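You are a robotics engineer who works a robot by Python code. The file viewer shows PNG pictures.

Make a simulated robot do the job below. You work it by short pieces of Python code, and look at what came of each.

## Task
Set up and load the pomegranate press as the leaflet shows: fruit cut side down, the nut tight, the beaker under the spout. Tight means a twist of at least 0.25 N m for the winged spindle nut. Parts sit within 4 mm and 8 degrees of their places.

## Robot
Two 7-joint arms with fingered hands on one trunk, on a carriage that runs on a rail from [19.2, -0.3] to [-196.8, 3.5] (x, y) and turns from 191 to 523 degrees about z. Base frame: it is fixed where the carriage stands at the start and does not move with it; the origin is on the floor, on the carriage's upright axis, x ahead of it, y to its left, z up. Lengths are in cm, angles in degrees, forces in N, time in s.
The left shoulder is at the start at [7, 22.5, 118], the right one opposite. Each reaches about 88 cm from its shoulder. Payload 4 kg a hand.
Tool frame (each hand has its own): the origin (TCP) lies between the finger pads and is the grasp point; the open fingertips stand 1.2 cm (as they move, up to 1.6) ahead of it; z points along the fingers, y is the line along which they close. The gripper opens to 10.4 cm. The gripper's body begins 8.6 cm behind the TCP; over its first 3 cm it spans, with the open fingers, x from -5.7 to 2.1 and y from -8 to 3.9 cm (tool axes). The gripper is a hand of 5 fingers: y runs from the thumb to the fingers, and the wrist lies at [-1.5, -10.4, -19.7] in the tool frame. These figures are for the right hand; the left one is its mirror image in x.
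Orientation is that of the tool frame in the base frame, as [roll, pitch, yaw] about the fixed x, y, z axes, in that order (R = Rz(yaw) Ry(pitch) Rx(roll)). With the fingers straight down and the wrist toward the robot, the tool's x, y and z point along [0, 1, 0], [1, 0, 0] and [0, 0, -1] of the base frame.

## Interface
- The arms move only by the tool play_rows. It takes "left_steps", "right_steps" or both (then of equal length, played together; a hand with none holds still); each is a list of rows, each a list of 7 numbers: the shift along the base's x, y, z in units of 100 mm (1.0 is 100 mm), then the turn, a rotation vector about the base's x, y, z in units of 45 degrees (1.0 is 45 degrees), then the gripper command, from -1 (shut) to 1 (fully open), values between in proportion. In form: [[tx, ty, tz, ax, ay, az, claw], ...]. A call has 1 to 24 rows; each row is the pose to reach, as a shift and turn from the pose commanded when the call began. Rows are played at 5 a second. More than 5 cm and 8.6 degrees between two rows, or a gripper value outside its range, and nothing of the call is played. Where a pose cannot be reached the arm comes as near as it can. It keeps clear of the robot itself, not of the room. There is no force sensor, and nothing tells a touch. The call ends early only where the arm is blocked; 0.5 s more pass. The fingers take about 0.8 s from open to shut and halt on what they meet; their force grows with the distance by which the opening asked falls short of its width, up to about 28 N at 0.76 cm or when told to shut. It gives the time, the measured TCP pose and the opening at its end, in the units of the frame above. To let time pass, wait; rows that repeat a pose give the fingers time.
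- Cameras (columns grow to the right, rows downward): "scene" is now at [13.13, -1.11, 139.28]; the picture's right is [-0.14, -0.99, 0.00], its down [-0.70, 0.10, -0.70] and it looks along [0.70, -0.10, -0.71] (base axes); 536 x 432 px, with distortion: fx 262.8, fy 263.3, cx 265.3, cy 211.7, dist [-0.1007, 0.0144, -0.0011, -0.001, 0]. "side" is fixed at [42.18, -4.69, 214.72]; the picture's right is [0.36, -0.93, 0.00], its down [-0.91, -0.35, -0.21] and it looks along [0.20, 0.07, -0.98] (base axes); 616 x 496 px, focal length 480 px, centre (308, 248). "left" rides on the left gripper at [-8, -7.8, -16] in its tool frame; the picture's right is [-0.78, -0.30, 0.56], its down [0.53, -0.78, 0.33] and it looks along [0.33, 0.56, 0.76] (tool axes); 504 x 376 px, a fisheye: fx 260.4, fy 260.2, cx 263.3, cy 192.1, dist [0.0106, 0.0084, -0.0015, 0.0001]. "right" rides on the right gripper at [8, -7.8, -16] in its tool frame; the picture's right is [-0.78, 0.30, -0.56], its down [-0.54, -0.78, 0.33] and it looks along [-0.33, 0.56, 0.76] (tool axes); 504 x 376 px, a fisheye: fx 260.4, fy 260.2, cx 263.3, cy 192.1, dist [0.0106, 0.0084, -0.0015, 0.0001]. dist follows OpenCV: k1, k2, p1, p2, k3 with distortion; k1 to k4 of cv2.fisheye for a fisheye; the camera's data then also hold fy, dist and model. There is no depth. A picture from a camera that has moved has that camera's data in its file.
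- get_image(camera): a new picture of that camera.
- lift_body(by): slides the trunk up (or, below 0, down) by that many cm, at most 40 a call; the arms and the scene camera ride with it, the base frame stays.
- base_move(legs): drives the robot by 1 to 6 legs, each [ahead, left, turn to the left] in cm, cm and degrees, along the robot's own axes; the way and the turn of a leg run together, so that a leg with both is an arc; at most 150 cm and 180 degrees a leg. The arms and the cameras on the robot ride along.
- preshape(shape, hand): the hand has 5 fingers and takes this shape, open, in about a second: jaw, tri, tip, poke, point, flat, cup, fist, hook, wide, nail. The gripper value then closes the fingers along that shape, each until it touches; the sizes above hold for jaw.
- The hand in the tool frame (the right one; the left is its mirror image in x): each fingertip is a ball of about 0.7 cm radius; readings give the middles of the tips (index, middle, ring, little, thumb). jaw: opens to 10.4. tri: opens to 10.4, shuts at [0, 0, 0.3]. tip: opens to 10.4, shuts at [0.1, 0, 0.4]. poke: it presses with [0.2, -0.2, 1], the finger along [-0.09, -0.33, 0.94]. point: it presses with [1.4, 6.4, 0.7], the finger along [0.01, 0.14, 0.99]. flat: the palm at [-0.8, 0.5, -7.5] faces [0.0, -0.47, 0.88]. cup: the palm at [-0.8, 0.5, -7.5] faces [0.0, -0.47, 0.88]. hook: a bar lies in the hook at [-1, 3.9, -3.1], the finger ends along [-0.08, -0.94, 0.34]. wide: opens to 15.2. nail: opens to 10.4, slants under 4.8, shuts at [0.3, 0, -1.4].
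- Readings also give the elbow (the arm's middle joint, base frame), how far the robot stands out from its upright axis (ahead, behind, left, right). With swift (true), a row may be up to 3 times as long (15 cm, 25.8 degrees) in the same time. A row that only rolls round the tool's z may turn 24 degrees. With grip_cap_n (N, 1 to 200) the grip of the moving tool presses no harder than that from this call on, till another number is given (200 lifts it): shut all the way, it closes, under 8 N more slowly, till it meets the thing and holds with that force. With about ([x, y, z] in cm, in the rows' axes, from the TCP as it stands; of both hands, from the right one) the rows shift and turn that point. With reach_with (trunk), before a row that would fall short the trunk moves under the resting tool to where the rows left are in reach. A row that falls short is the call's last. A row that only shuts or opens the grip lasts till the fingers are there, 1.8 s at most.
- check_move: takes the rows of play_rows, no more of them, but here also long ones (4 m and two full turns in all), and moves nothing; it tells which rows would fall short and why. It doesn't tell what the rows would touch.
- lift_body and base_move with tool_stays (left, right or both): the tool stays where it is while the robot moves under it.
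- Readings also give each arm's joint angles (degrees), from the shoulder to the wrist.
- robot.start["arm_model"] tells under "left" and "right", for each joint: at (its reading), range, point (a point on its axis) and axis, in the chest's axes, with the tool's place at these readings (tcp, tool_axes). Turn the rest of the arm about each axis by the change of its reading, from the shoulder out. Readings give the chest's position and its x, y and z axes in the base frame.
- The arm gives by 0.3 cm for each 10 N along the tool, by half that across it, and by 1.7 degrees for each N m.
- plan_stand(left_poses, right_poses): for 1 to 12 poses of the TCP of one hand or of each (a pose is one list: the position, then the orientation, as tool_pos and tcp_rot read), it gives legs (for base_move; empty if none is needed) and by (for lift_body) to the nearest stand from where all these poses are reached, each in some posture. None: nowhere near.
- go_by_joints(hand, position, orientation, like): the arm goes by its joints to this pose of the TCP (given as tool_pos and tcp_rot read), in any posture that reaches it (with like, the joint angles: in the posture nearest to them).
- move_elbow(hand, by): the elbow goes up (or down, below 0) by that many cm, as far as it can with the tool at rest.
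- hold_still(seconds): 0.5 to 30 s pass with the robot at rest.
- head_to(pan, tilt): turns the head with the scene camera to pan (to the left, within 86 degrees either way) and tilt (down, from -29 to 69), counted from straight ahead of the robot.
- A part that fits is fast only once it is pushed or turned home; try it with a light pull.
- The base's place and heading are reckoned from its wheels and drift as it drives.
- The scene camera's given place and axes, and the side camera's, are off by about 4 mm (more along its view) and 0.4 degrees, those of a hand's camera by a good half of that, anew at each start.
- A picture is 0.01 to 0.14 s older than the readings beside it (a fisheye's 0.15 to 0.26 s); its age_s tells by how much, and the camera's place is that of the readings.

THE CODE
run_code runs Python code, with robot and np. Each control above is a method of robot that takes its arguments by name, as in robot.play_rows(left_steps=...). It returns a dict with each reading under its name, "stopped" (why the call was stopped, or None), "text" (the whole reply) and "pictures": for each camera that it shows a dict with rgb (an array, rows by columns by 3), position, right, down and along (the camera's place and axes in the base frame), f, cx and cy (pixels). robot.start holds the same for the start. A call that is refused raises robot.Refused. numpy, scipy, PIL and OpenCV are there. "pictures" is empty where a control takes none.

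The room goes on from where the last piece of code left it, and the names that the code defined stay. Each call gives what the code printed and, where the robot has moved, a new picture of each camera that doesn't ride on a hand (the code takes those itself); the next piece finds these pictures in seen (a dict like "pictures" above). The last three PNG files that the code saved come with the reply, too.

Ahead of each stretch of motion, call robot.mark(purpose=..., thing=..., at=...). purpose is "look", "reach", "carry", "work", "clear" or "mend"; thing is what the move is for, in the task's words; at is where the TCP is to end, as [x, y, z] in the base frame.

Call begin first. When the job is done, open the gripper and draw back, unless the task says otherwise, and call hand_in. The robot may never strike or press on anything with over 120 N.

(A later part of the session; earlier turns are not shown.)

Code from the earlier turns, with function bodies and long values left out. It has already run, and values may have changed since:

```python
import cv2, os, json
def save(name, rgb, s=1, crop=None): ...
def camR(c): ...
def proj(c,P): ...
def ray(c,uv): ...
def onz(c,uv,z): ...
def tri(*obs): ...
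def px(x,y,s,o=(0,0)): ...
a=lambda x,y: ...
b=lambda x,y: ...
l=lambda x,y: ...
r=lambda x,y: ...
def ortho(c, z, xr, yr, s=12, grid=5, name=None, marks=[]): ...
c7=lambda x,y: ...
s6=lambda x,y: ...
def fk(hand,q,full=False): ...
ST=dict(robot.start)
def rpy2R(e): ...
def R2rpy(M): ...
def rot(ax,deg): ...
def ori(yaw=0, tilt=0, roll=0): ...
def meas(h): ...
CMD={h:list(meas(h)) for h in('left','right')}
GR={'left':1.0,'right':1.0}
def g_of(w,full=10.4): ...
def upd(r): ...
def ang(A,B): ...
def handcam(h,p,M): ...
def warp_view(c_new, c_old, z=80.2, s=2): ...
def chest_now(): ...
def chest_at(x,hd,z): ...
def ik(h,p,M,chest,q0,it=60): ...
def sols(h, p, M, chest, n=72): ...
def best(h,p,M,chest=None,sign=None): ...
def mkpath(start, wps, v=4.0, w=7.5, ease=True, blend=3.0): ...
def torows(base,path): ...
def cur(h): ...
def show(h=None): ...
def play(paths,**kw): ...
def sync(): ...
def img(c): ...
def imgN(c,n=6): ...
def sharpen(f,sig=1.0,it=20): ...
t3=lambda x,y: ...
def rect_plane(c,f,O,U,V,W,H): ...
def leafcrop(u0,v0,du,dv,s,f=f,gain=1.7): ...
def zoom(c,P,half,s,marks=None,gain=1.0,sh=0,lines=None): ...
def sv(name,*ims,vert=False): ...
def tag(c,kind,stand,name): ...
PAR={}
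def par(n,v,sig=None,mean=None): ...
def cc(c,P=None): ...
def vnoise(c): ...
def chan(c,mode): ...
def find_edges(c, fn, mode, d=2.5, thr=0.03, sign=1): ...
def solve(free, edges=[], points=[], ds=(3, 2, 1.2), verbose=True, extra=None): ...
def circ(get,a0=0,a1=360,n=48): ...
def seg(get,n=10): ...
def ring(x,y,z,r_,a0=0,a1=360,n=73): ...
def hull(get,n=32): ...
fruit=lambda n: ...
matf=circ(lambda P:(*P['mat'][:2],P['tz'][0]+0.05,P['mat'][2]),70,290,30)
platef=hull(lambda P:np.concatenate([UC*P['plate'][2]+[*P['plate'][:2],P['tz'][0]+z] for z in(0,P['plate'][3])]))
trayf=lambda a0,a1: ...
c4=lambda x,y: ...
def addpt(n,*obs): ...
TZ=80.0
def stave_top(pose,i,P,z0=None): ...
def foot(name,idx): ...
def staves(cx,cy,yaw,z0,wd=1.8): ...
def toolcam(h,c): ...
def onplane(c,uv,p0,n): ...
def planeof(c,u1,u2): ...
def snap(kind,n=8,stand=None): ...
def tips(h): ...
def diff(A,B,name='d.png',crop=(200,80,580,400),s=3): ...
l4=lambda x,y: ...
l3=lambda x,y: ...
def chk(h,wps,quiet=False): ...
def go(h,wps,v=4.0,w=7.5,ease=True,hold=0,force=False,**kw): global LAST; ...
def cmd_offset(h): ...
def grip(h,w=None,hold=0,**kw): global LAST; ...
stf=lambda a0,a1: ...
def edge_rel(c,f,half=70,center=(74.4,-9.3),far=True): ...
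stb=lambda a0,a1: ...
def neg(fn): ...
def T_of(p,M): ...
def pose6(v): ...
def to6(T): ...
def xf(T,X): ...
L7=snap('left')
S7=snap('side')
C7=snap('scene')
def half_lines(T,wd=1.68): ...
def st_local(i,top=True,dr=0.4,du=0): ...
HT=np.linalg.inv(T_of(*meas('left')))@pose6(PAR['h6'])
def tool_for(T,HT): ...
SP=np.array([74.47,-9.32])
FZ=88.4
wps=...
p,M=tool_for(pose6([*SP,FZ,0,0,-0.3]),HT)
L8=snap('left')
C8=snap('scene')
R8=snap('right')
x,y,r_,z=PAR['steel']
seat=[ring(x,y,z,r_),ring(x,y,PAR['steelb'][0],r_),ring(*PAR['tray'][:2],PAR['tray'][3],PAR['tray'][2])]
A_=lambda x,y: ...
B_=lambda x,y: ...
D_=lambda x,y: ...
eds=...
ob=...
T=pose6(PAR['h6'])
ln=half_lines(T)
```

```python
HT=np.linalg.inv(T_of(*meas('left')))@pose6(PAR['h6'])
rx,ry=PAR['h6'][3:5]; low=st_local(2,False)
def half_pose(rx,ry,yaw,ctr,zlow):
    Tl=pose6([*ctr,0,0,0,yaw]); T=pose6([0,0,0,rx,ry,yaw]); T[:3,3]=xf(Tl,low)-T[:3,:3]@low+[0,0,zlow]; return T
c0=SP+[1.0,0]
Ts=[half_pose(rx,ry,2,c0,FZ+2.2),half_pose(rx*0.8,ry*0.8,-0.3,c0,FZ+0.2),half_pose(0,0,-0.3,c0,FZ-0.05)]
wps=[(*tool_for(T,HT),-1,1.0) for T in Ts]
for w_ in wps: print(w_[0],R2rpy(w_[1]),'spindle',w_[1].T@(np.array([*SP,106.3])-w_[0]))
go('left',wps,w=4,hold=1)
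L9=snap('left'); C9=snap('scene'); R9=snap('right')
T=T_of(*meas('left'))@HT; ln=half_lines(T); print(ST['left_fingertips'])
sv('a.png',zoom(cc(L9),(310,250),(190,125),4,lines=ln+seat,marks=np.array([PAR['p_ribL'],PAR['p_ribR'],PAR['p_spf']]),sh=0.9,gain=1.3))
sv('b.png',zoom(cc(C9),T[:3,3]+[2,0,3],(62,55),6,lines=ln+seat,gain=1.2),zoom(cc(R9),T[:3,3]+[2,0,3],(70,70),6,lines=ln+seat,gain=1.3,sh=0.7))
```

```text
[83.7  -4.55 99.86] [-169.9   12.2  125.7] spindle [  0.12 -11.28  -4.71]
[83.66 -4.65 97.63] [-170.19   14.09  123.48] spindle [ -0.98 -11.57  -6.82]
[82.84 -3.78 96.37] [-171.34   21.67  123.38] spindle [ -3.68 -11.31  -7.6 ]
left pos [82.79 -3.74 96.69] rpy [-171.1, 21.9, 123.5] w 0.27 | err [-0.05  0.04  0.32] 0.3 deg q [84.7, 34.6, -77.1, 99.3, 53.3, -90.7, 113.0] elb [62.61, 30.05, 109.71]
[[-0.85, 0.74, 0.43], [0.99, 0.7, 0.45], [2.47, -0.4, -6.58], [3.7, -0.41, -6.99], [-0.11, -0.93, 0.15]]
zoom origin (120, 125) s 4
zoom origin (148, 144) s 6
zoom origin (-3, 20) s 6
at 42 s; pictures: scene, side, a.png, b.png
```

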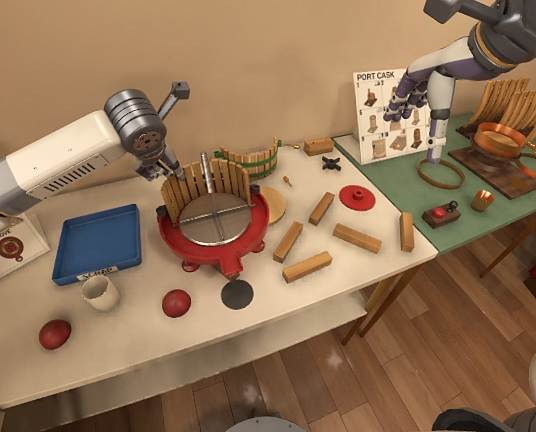

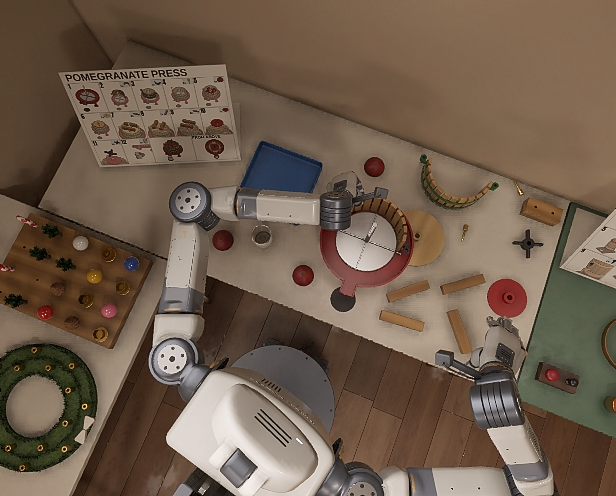

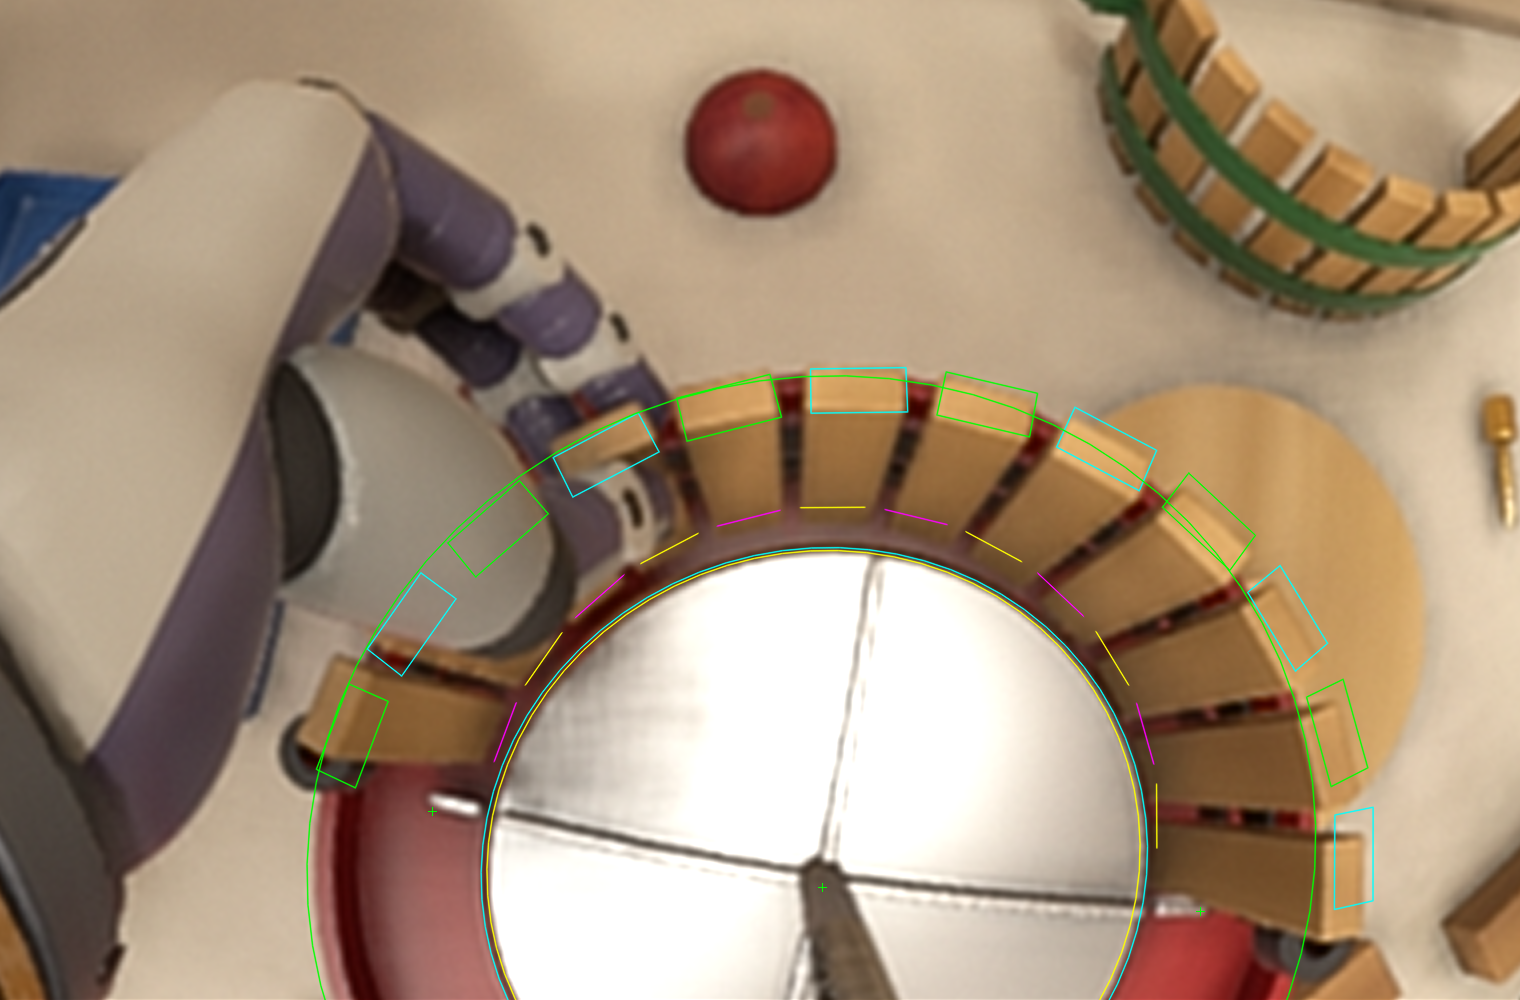

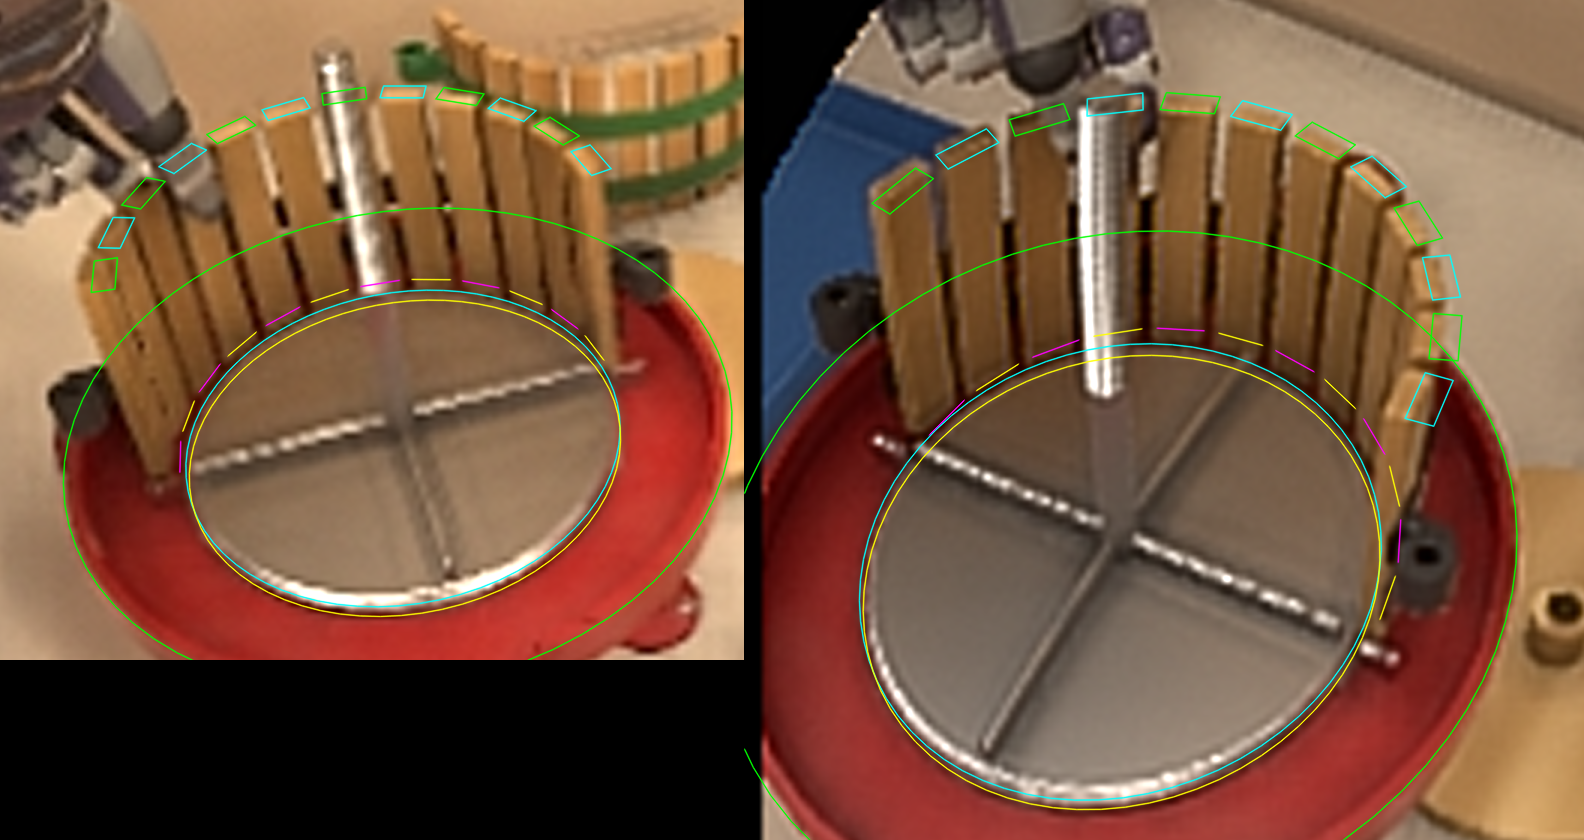

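```python
A_=lambda x,y:px(x,y,4,(120,125)); B_=lambda x,y:px(x,y,6,(148,144)); D_=lambda x,y:px(x-744,y,6,(-3,20))
ob=[(L9,st_local(i),A_(*q)) for i,q in[(7,(724,402)),(6,(853,393)),(5,(980,409)),(4,(1098,459)),(3,(1197,535)),(2,(1272,637)),(1,(1322,758)),(0,(1341,885)),(11,(335,708))]]
ob+=[(R9,st_local(i),D_(*q)) for i,q in[(0,(1407,400)),(1,(1428,338)),(2,(1426,278)),(3,(1408,224)),(4,(1369,177)),(5,(1316,140)),(6,(1254,115)),(11,(898,178))]]
ob+=[(R9,np.array([0,10.7,5.3]),D_(838,296)),(R9,np.array([0,-10.7,5.3]),D_(1425,553))]
def foot6(name,idx):
    def fn(P,k):
        Ri,t,H,pit=P['hd']; a_=np.radians((np.repeat(idx,3)-5.5)*pit); e=np.stack([np.cos(a_),np.sin(a_),0*a_],1); u=np.stack([-e[:,1],e[:,0],0*a_],1)
        X=Ri*e+u*np.tile([-.45,0,.45],len(idx))[:,None]; T=pose6(P[name]); return xf(T,X),xf(T,X-.1*e),xf(T,X+.1*u)
    return fn
solve(['h6'],[],[(c,(lambda P,X=X:xf(pose6(P['h6']),X)),uv,0.8) for c,X,uv in ob])
T=pose6(PAR['h6']); ln=half_lines(T)
print('tips in half frame',xf(np.linalg.inv(T),tips('left')), 'tilt',np.degrees(np.arccos(T[2,2])))
print('feet z',[float(round(xf(T,st_local(i,False))[2],2)) for i in range(12)])
print('feet r',[float(round(np.linalg.norm(xf(T,st_local(i,False,0))[:2]-SP),2)) for i in range(12)])
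for nm,ob_ in dict(ribL=[(L9,A_(432,799)),(R9,D_(875,440)),(C9,B_(152,489))],ribR=[(L9,A_(1205,905)),(R9,D_(1398,659)),(C9,B_(645,365))],ctr=[(L9,A_(820,875)),(R9,D_(1115,530)),(C9,B_(398,416))]).items(): print(nm,tri(*[(cc(c),u) for c,u in ob_]))
sv('a.png',zoom(cc(L9),(330,290),(145,85),5.5,lines=ln,sh=0.9,gain=1.5))
```

```text
h6 [75.14 -8.94 88.83 -1.31  1.51 -2.97] +- [0.14 0.06 0.09 0.45 0.94 0.19]
points Le19:0.5 Le19:0.7 Le19:0.1 Le19:0.0 Le19:0.5 Le19:0.8 Le19:0.4 Le19:1.7 Le19:0.3 Ri21:0.5 Ri21:0.3 Ri21:0.1 Ri21:0.2 Ri21:0.4 Ri21:0.7 Ri21:0.7 Ri21:0.2 Ri21:0.2 Ri21:0.9
tips in half frame [[ 8.29  5.01  8.01]
 [ 7.26  6.37  7.32]
 [ 4.71  9.47 13.38]
 [ 3.98 10.54 13.3 ]
 [ 6.46  4.76  8.18]] tilt 1.9995407212040834
feet z [89.0, 88.92, 88.84, 88.77, 88.69, 88.62, 88.57, 88.54, 88.52, 88.53, 88.55, 88.59]
feet r [8.23, 8.43, 8.63, 8.81, 8.98, 9.11, 9.21, 9.27, 9.27, 9.24, 9.16, 9.03]
ribL (array([74.68,  0.32, 89.41]), array([0.85, 0.37, 0.41]))
ribR (array([ 74.48, -19.16,  89.32]), array([0.61, 0.25, 0.19]))
ctr (array([74.66, -9.22, 89.84]), array([1.01, 0.55, 0.04]))
zoom origin (185, 205) s 5.5
at 42 s; pictures: a.png
```

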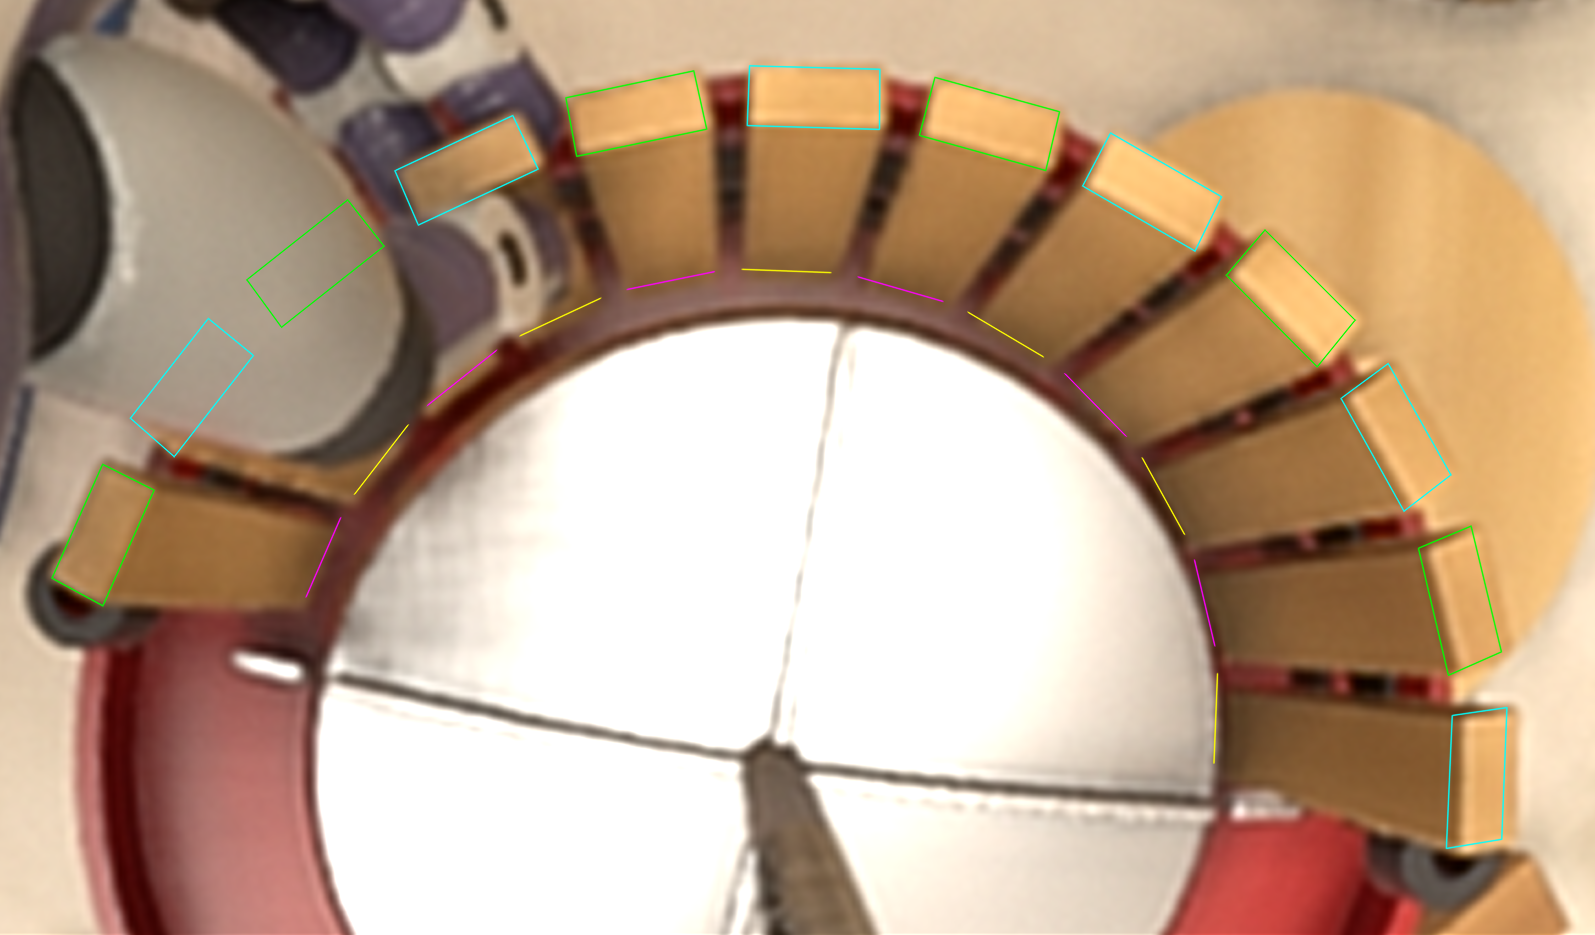

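```python
h=PAR['h6'].copy(); h[3:5]*=0.5; h[2]=88.72
HT=np.linalg.inv(T_of(*meas('left')))@pose6(h)
p,M=tool_for(pose6([74.45,-9.38,88.55,0,0,-0.3]),HT); p[2]-=0.15; print(p-CMD['left'][0])
go('left',[(p,M,-1,0.35)],w=1.2,hold=1)
L10=snap('left'); R10=snap('right'); C10=snap('scene')
T=pose6([74.55,-9.3,88.55,0,0,-0.3]); ln=half_lines(T); print(ST['left_fingertips'])
sv('a.png',zoom(cc(L10),(330,290),(145,85),5.5,lines=ln,sh=0.9,gain=1.5))
sv('b.png',zoom(cc(C10),T[:3,3]+[2,0,3],(62,55),6,lines=ln,gain=1.2),zoom(cc(R10),T[:3,3]+[2,0,3],(70,70),6,lines=ln,gain=1.3,sh=0.7))
```

```text
[-1.1  -0.14  0.15]
left pos [81.77 -4.05 96.78] rpy [-172.1, 21.7, 125.7] w 0.28 | err [ 0.03 -0.13  0.25] 0.2 deg q [84.9, 33.7, -77.4, 101.3, 52.2, -94.1, 117.2] elb [63.0, 29.67, 109.9]
[[-0.85, 0.74, 0.43], [0.99, 0.7, 0.45], [2.47, -0.4, -6.58], [3.7, -0.41, -6.99], [0.01, -0.93, 0.21]]
zoom origin (185, 205) s 5.5
zoom origin (149, 147) s 6
zoom origin (-6, 24) s 6
at 43 s; pictures: scene, side, a.png, b.png
```

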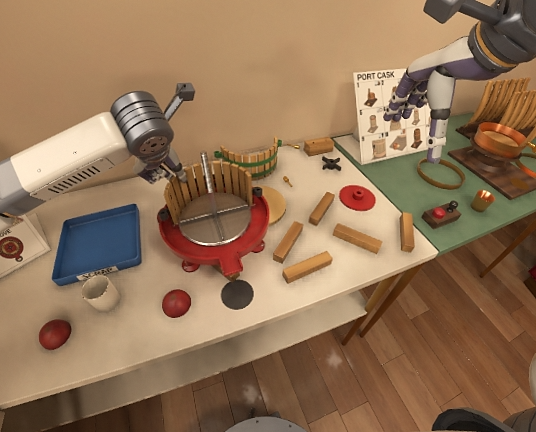

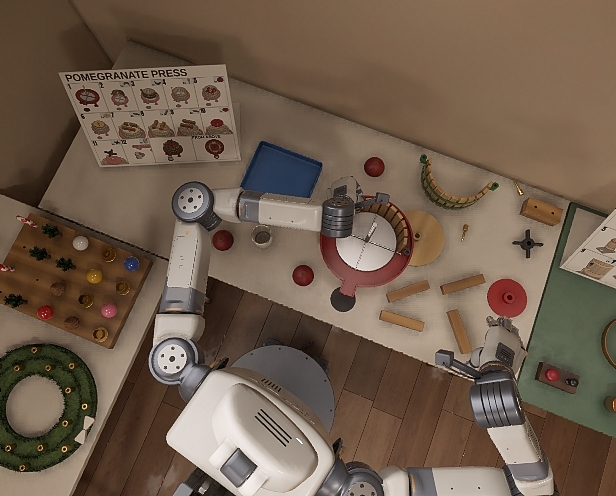

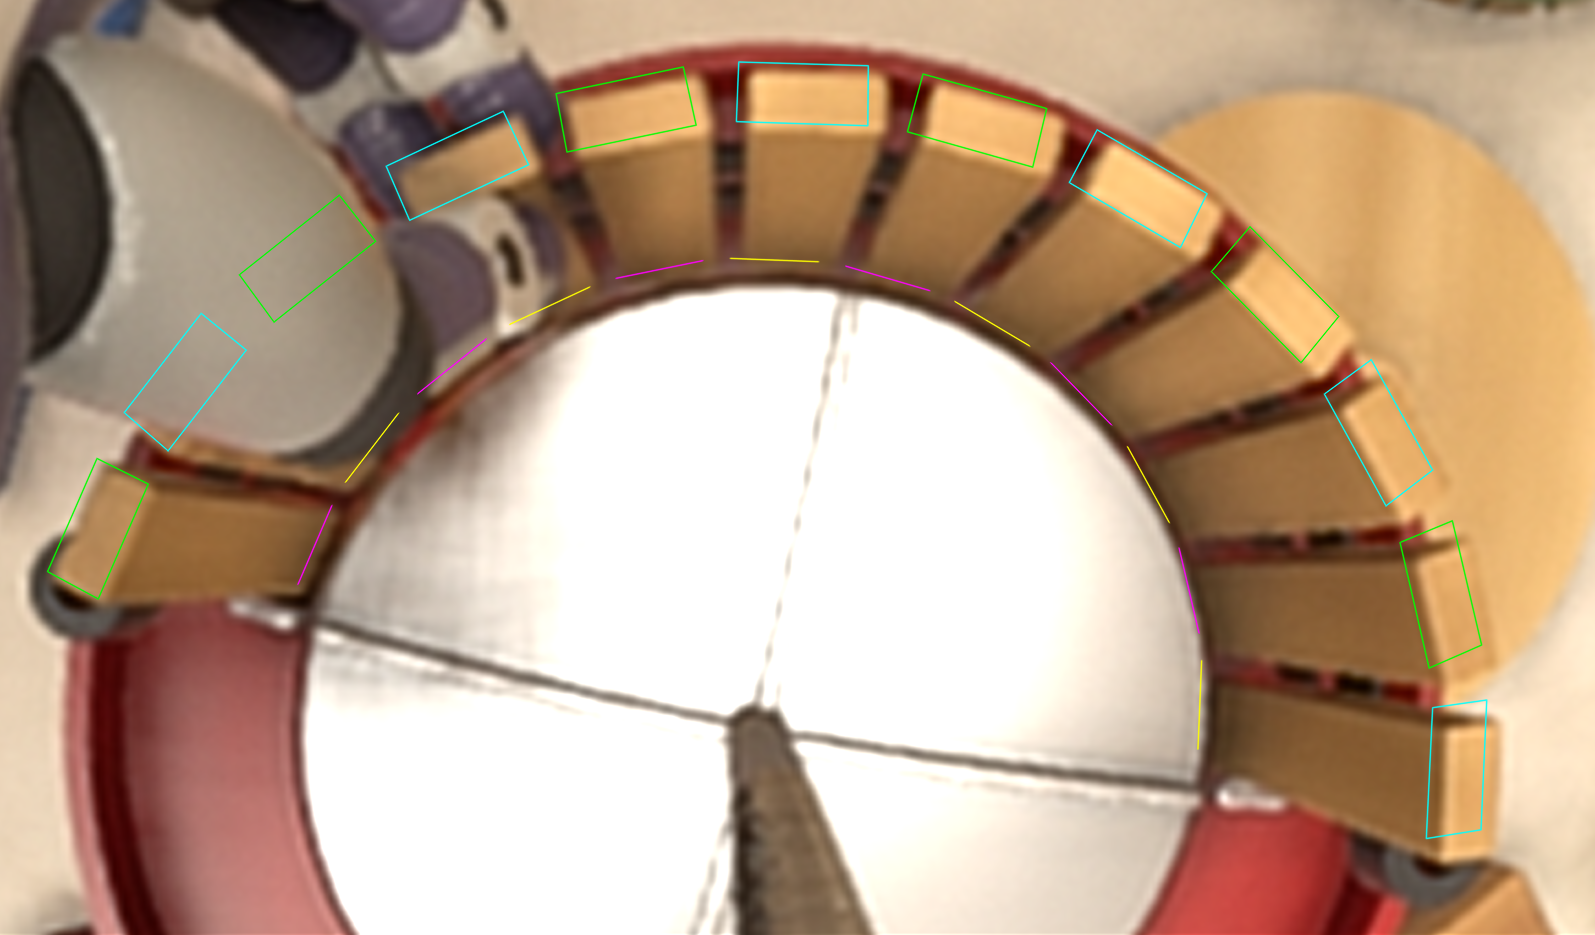

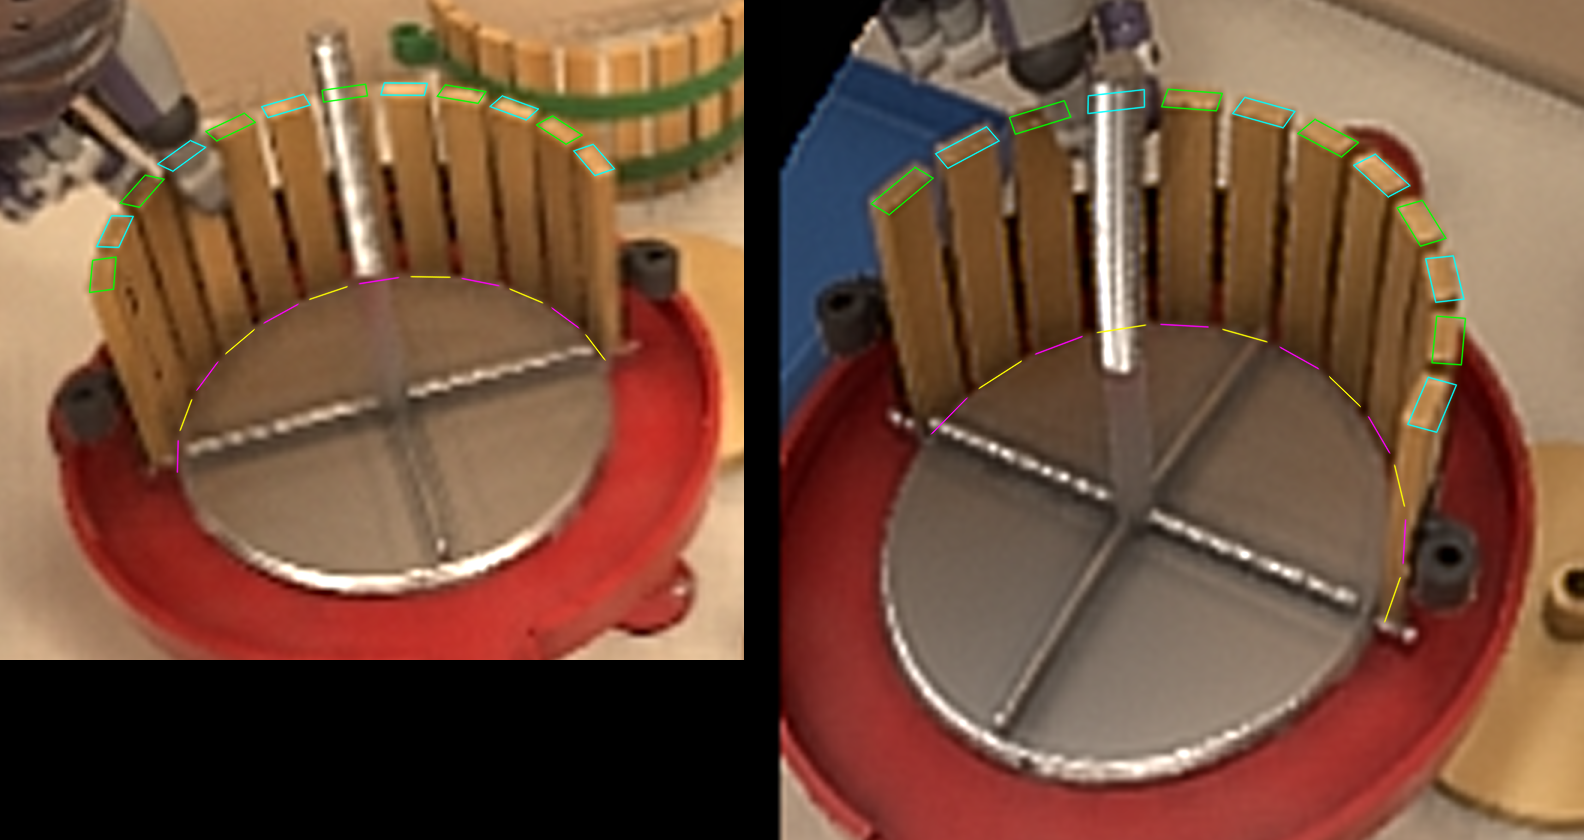

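```python
r_=upd(robot.preshape(shape='tri',hand='right')); GR['right']=1.0
CMD['right'][0]=CMD['right'][0]+cmd_offset('right'); print(cmd_offset('left'),cmd_offset('right'))
cx,cy,yw=PAR['hg']; Mg=ori(yw-180,10,0); gg=np.array([cx+8.91*np.cos(np.radians(yw)),cy+8.91*np.sin(np.radians(yw)),88.0]); gg[:2]-=(Mg@[0,0,0.35])[:2]
p,M,g=cur('left')
wl=[(p+[0,0,0.15],M,g_of(2.8)),(p+[0,0.6,4.5],M,g_of(3),2.0),(np.array([80,14,105.]),ori(0,5,-20),g_of(4)),(np.array([72,24,103.]),ori(-15,15,-15),g_of(5))]
wr=[(np.array([80,-31,103.]),Mg,g_of(5)),(gg+[-0.3,0,5.5],Mg,g_of(2.8),3.0)]
assert chk('left',wl) and chk('right',wr+[(gg,Mg,0)])
robot.mark(purpose='clear',thing='basket half with the black hoops',at=[72,24,103])
pl=mkpath(cur('left'),wl); pr=mkpath(cur('right'),wr); print(len(pl),len(pr))
play({'left':pl[:7]})
robot.mark(purpose='reach',thing='basket half with the green hoops',at=[float(x) for x in gg])
play({'left':pl[7:],'right':pr+[pr[-1]]})
L11=snap('left'); R11=snap('right'); C11=snap('scene'); S11=snap('side')
ln=half_lines(pose6([74.55,-9.3,88.55,0,0,-0.3]))+staves(*PAR['hg'],TZ,1.68)
sv('a.png',zoom(cc(R11),(252,188),(252,188),3,lines=ln,marks=tips('right'),sh=0.7,gain=1.2))
sv('b.png',zoom(cc(L11),(252,188),(252,188),3,lines=ln,sh=0.9,gain=1.2))
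```

```text
[-0.02  0.06  0.16] [0. 0. 0.]
every row is in reach
every row is in reach
13 14
left pos [ 80.48   6.88 103.67] rpy [179.8, 21.3, 103.5] w 3.63 | err [-0.24  0.08  0.32] 0.4 deg q [87.9, 55.9, -71.6, 113.8, 60.0, -83.0, 90.0] elb [56.93, 41.21, 112.78]
left pos [ 72.19  23.68 103.48] rpy [164.2, 14.5, 71.1] w 4.87 | err [ 0.19 -0.32  0.48] 0.3 deg q [82.9, 99.7, -69.9, 127.5, 85.1, -47.1, 35.0] elb [34.87, 53.83, 113.03]
right pos [ 94.46 -26.71  93.4 ] rpy [170.0, 0.0, 87.6] w 2.77 | err [ 0.13  0.13 -0.1 ] 0.4 deg q [80.0, 14.3, -68.8, 53.4, -130.6, 56.5, -150.5] elb [50.68, -38.07, 106.97]
zoom origin (0, 0) s 3
zoom origin (0, 0) s 3
at 50 s; pictures: scene, side, a.png, b.png
```

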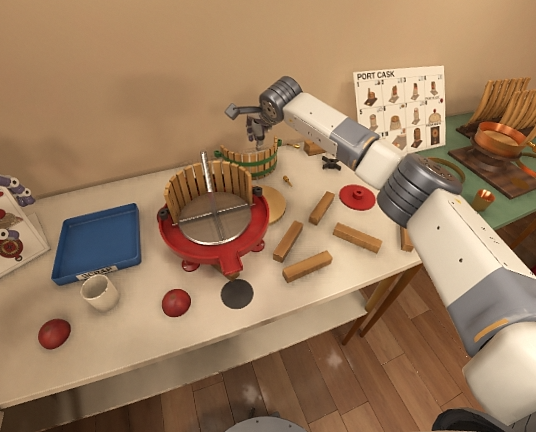

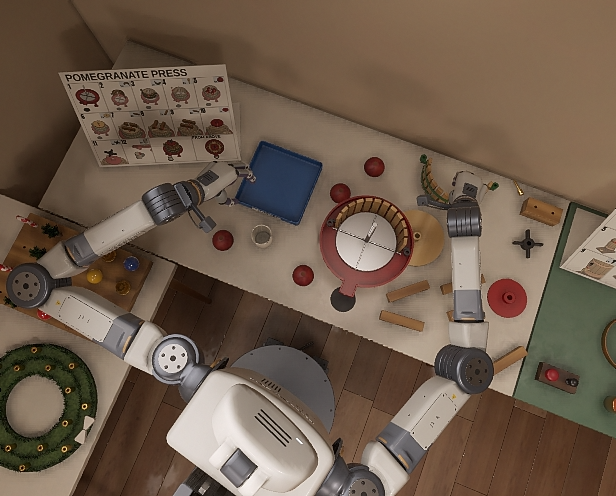

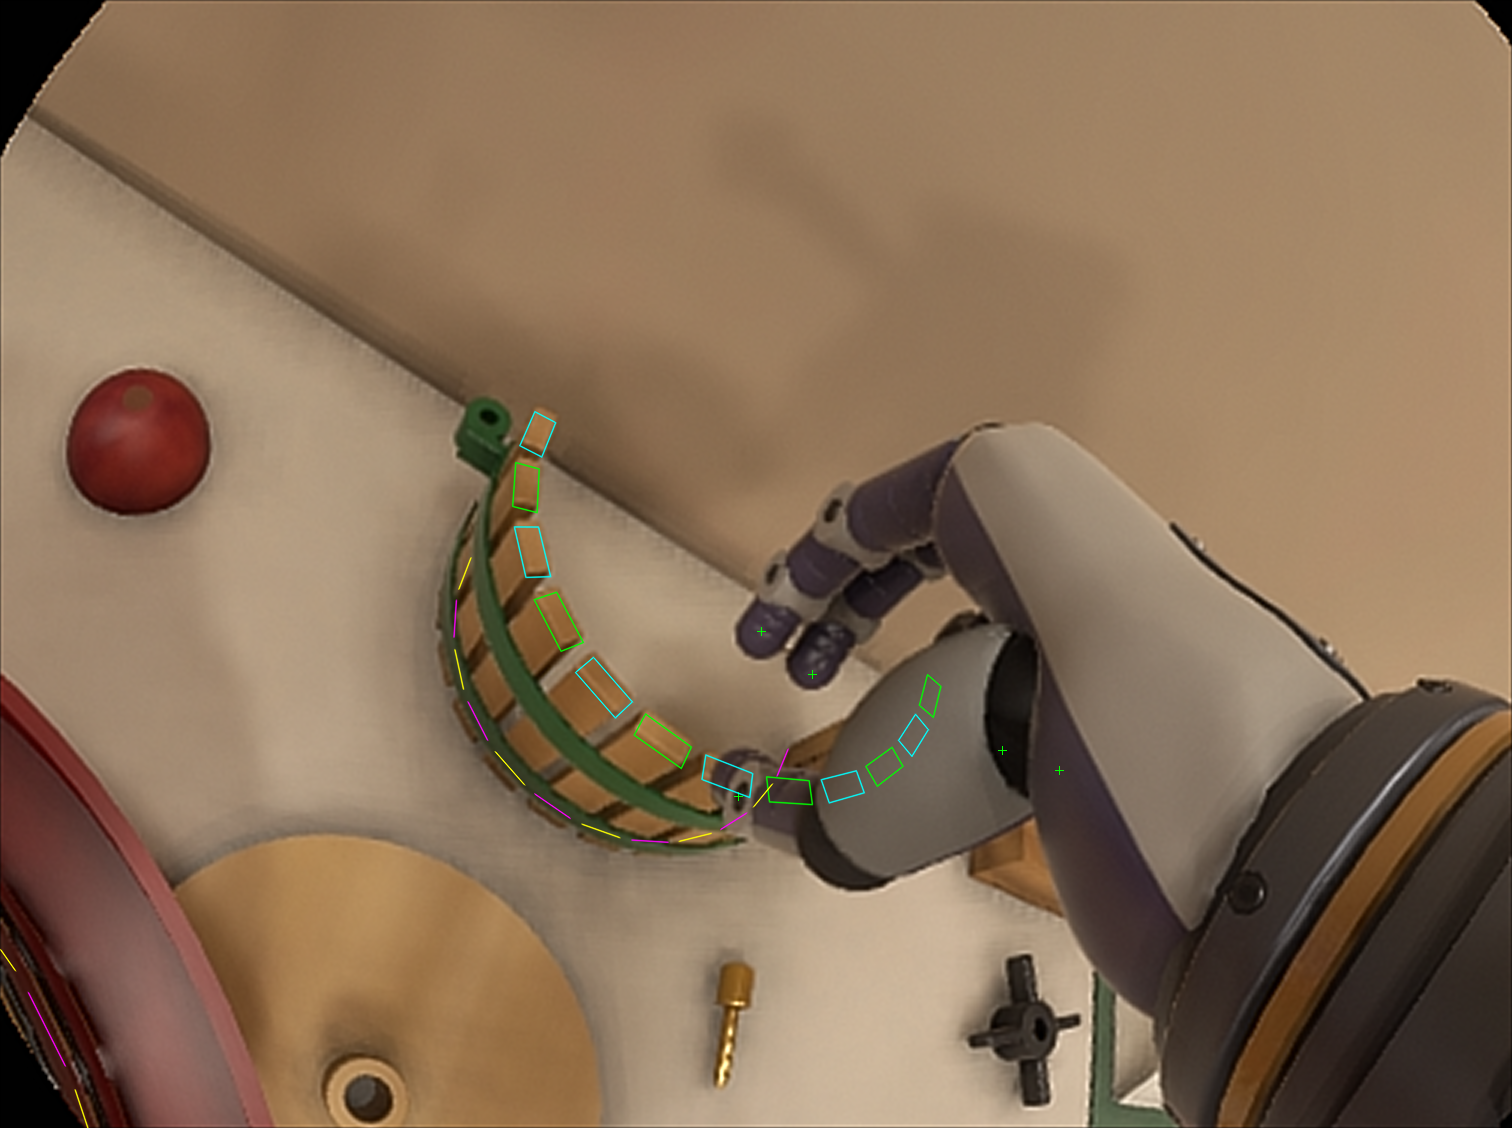

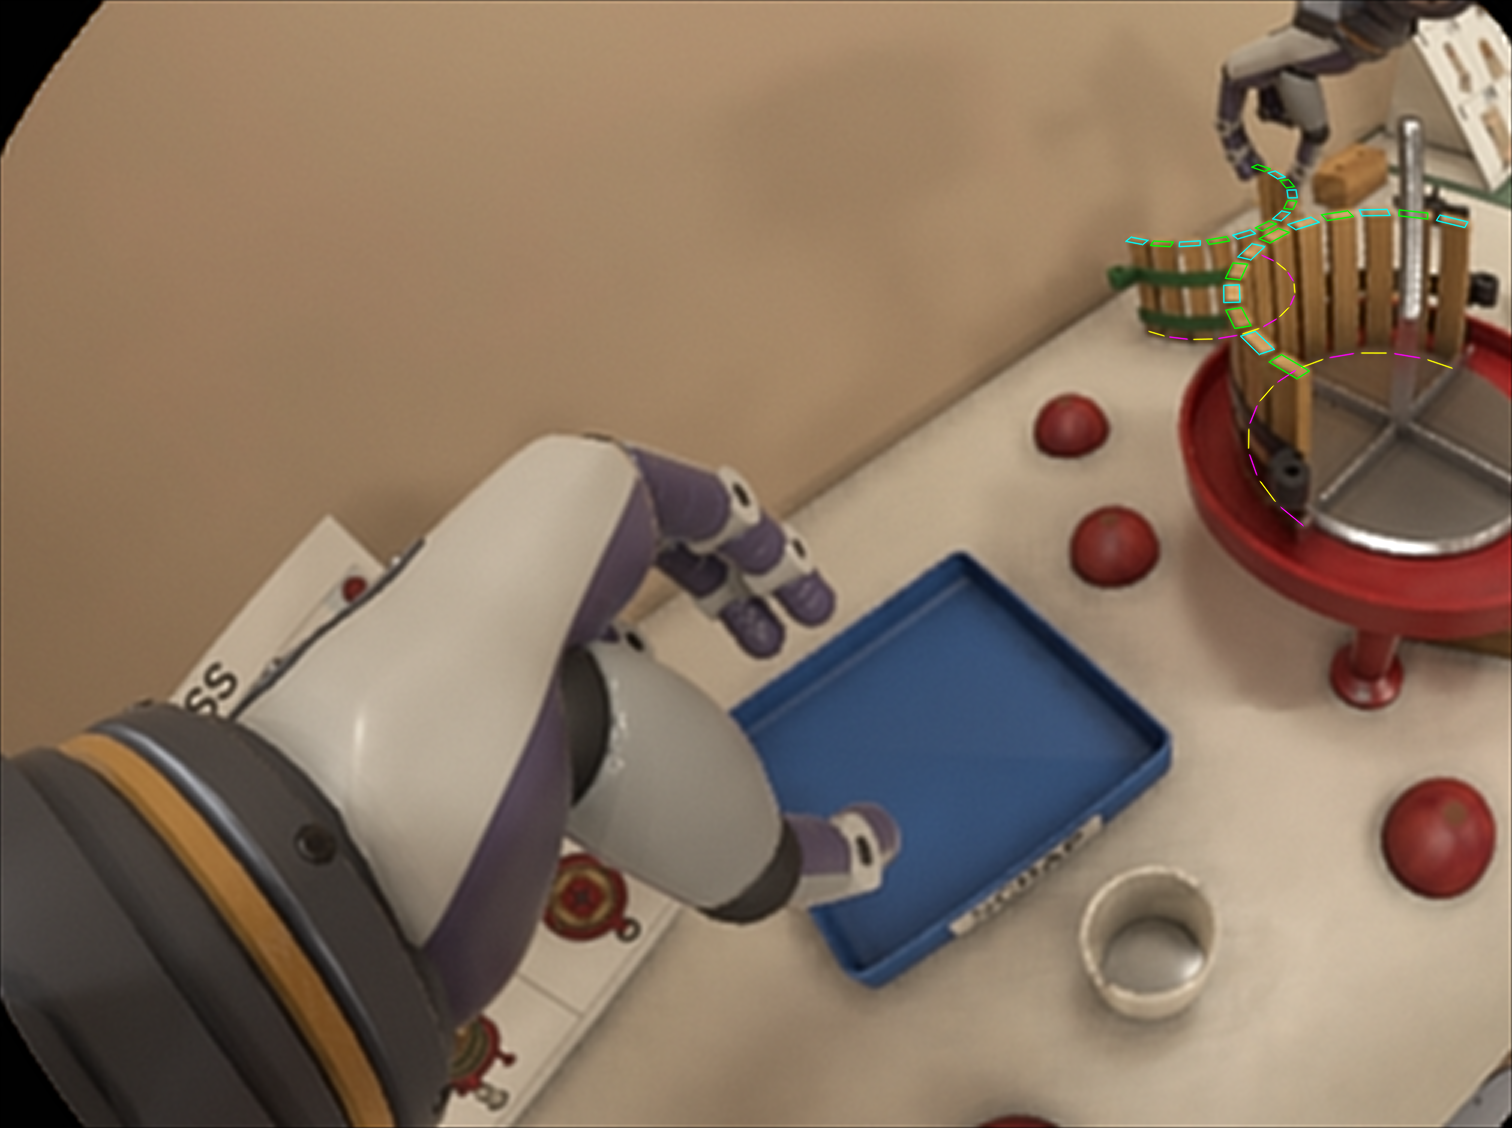

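```python
for h in CMD:
    o=cmd_offset(h); print(h,o); CMD[h][0]=CMD[h][0]+o
go('right',[(gg+[-0.08,-0.08,0.05],Mg,g_of(2.6),2.0)],hold=1)
R12=snap('right')
sv('a.png',zoom(cc(R12),(220,210),(150,120),4,lines=staves(*PAR['hg'],TZ,1.68),marks=tips('right'),sh=0.7,gain=1.2))
```

```text
left [-0.03  0.02  0.16]
right [-0.02 -0.02  0.06]
right pos [ 94.45 -27.02  87.89] rpy [170.0, 0.1, 87.6] w 2.71 | err [-0.1  -0.1  -0.16] 0.4 deg q [75.8, 13.8, -70.7, 51.2, -132.6, 50.8, -149.4] elb [50.25, -37.51, 104.38]
zoom origin (70, 90) s 4
at 51 s; pictures: scene, side, a.png
```

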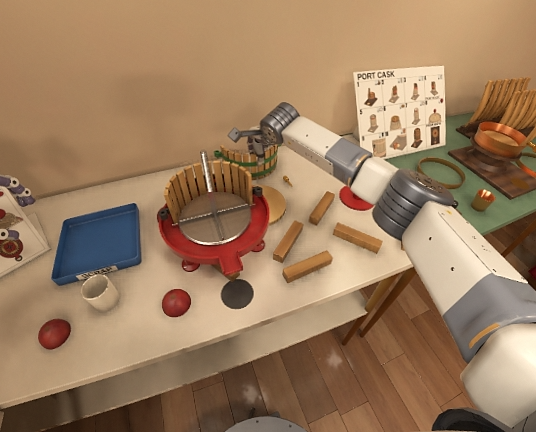

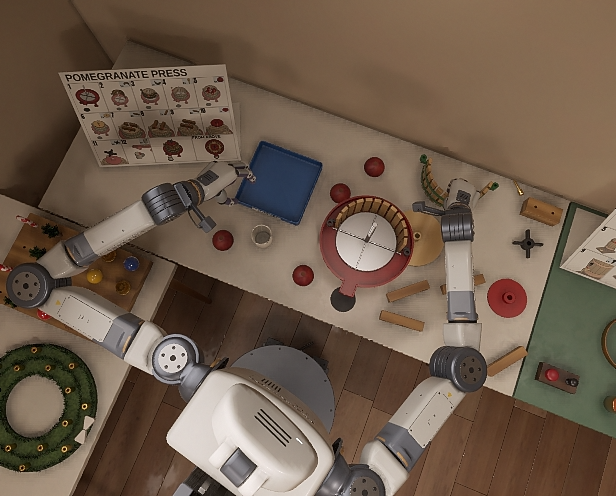

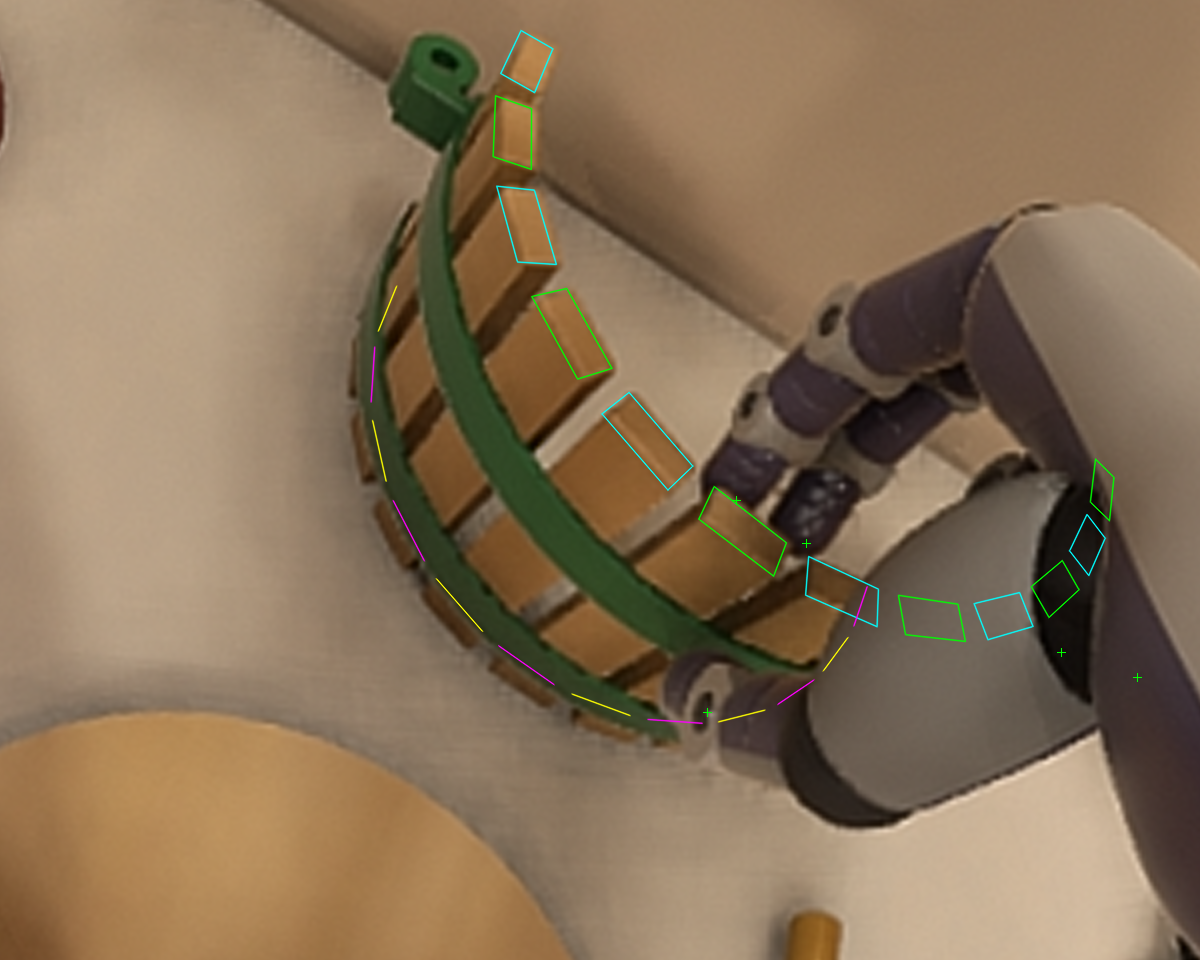

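```python
grip('right',hold=0)
HT=np.linalg.inv(T_of(*meas('right')))@pose6([*PAR['hg'][:2],TZ,0,0,PAR['hg'][2]])
robot.mark(purpose='carry',thing='basket half with the green hoops',at=[65.6,-9.3,96.6])
p,M,g=cur('right')
go('right',[(p+[-0.3,0,4],M,-1,2.0),(p+[-4,-2,13.5],M,-1,3.5)],hold=1)
R13=snap('right'); S13=snap('side'); C13=snap('scene'); L13=snap('left'); print(ST['right_fingertips'])
T=T_of(*meas('right'))@HT; ln=half_lines(T)
sv('a.png',zoom(cc(R13),(220,210),(150,120),4,lines=ln,marks=tips('right'),sh=0.7,gain=1.3))
sv('b.png',zoom(cc(C13),T[:3,3]+[-3,0,5],(55,45),7,lines=ln,gain=1.2),zoom(cc(L13),T[:3,3]+[-3,0,5],(50,45),7,lines=ln,gain=1.3,sh=0.9))
```

```text
right pos [ 94.42 -27.06  87.85] rpy [170.0, 0.1, 87.7] w 0.55 | err [-0.13 -0.14 -0.2 ] 0.3 deg q [75.8, 13.8, -70.7, 51.2, -132.6, 50.9, -149.4] elb [50.27, -37.33, 104.44]
tips [[0.96, 0.81, 0.38], [-0.92, 0.84, 0.49], [-2.49, -0.7, -5.77], [-3.6, -0.81, -6.28], [-0.01, -1.04, 0.19]]
right pos [ 90.93 -29.06 101.59] rpy [170.2, 0.0, 88.1] w 0.26 | err [ 0.38 -0.14  0.04] 0.2 deg q [84.8, 21.6, -66.0, 64.7, -126.5, 66.1, -150.5] elb [48.81, -41.88, 109.71]
[[0.85, 0.97, 0.54], [-0.99, 0.62, 0.27], [-2.46, -0.4, -6.62], [-3.72, -0.48, -7.07], [0.36, -0.89, 0.16]]
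zoom origin (70, 90) s 4
zoom origin (205, 74) s 7
zoom origin (367, -14) s 7
at 54 s; pictures: scene, side, a.png, b.png
```

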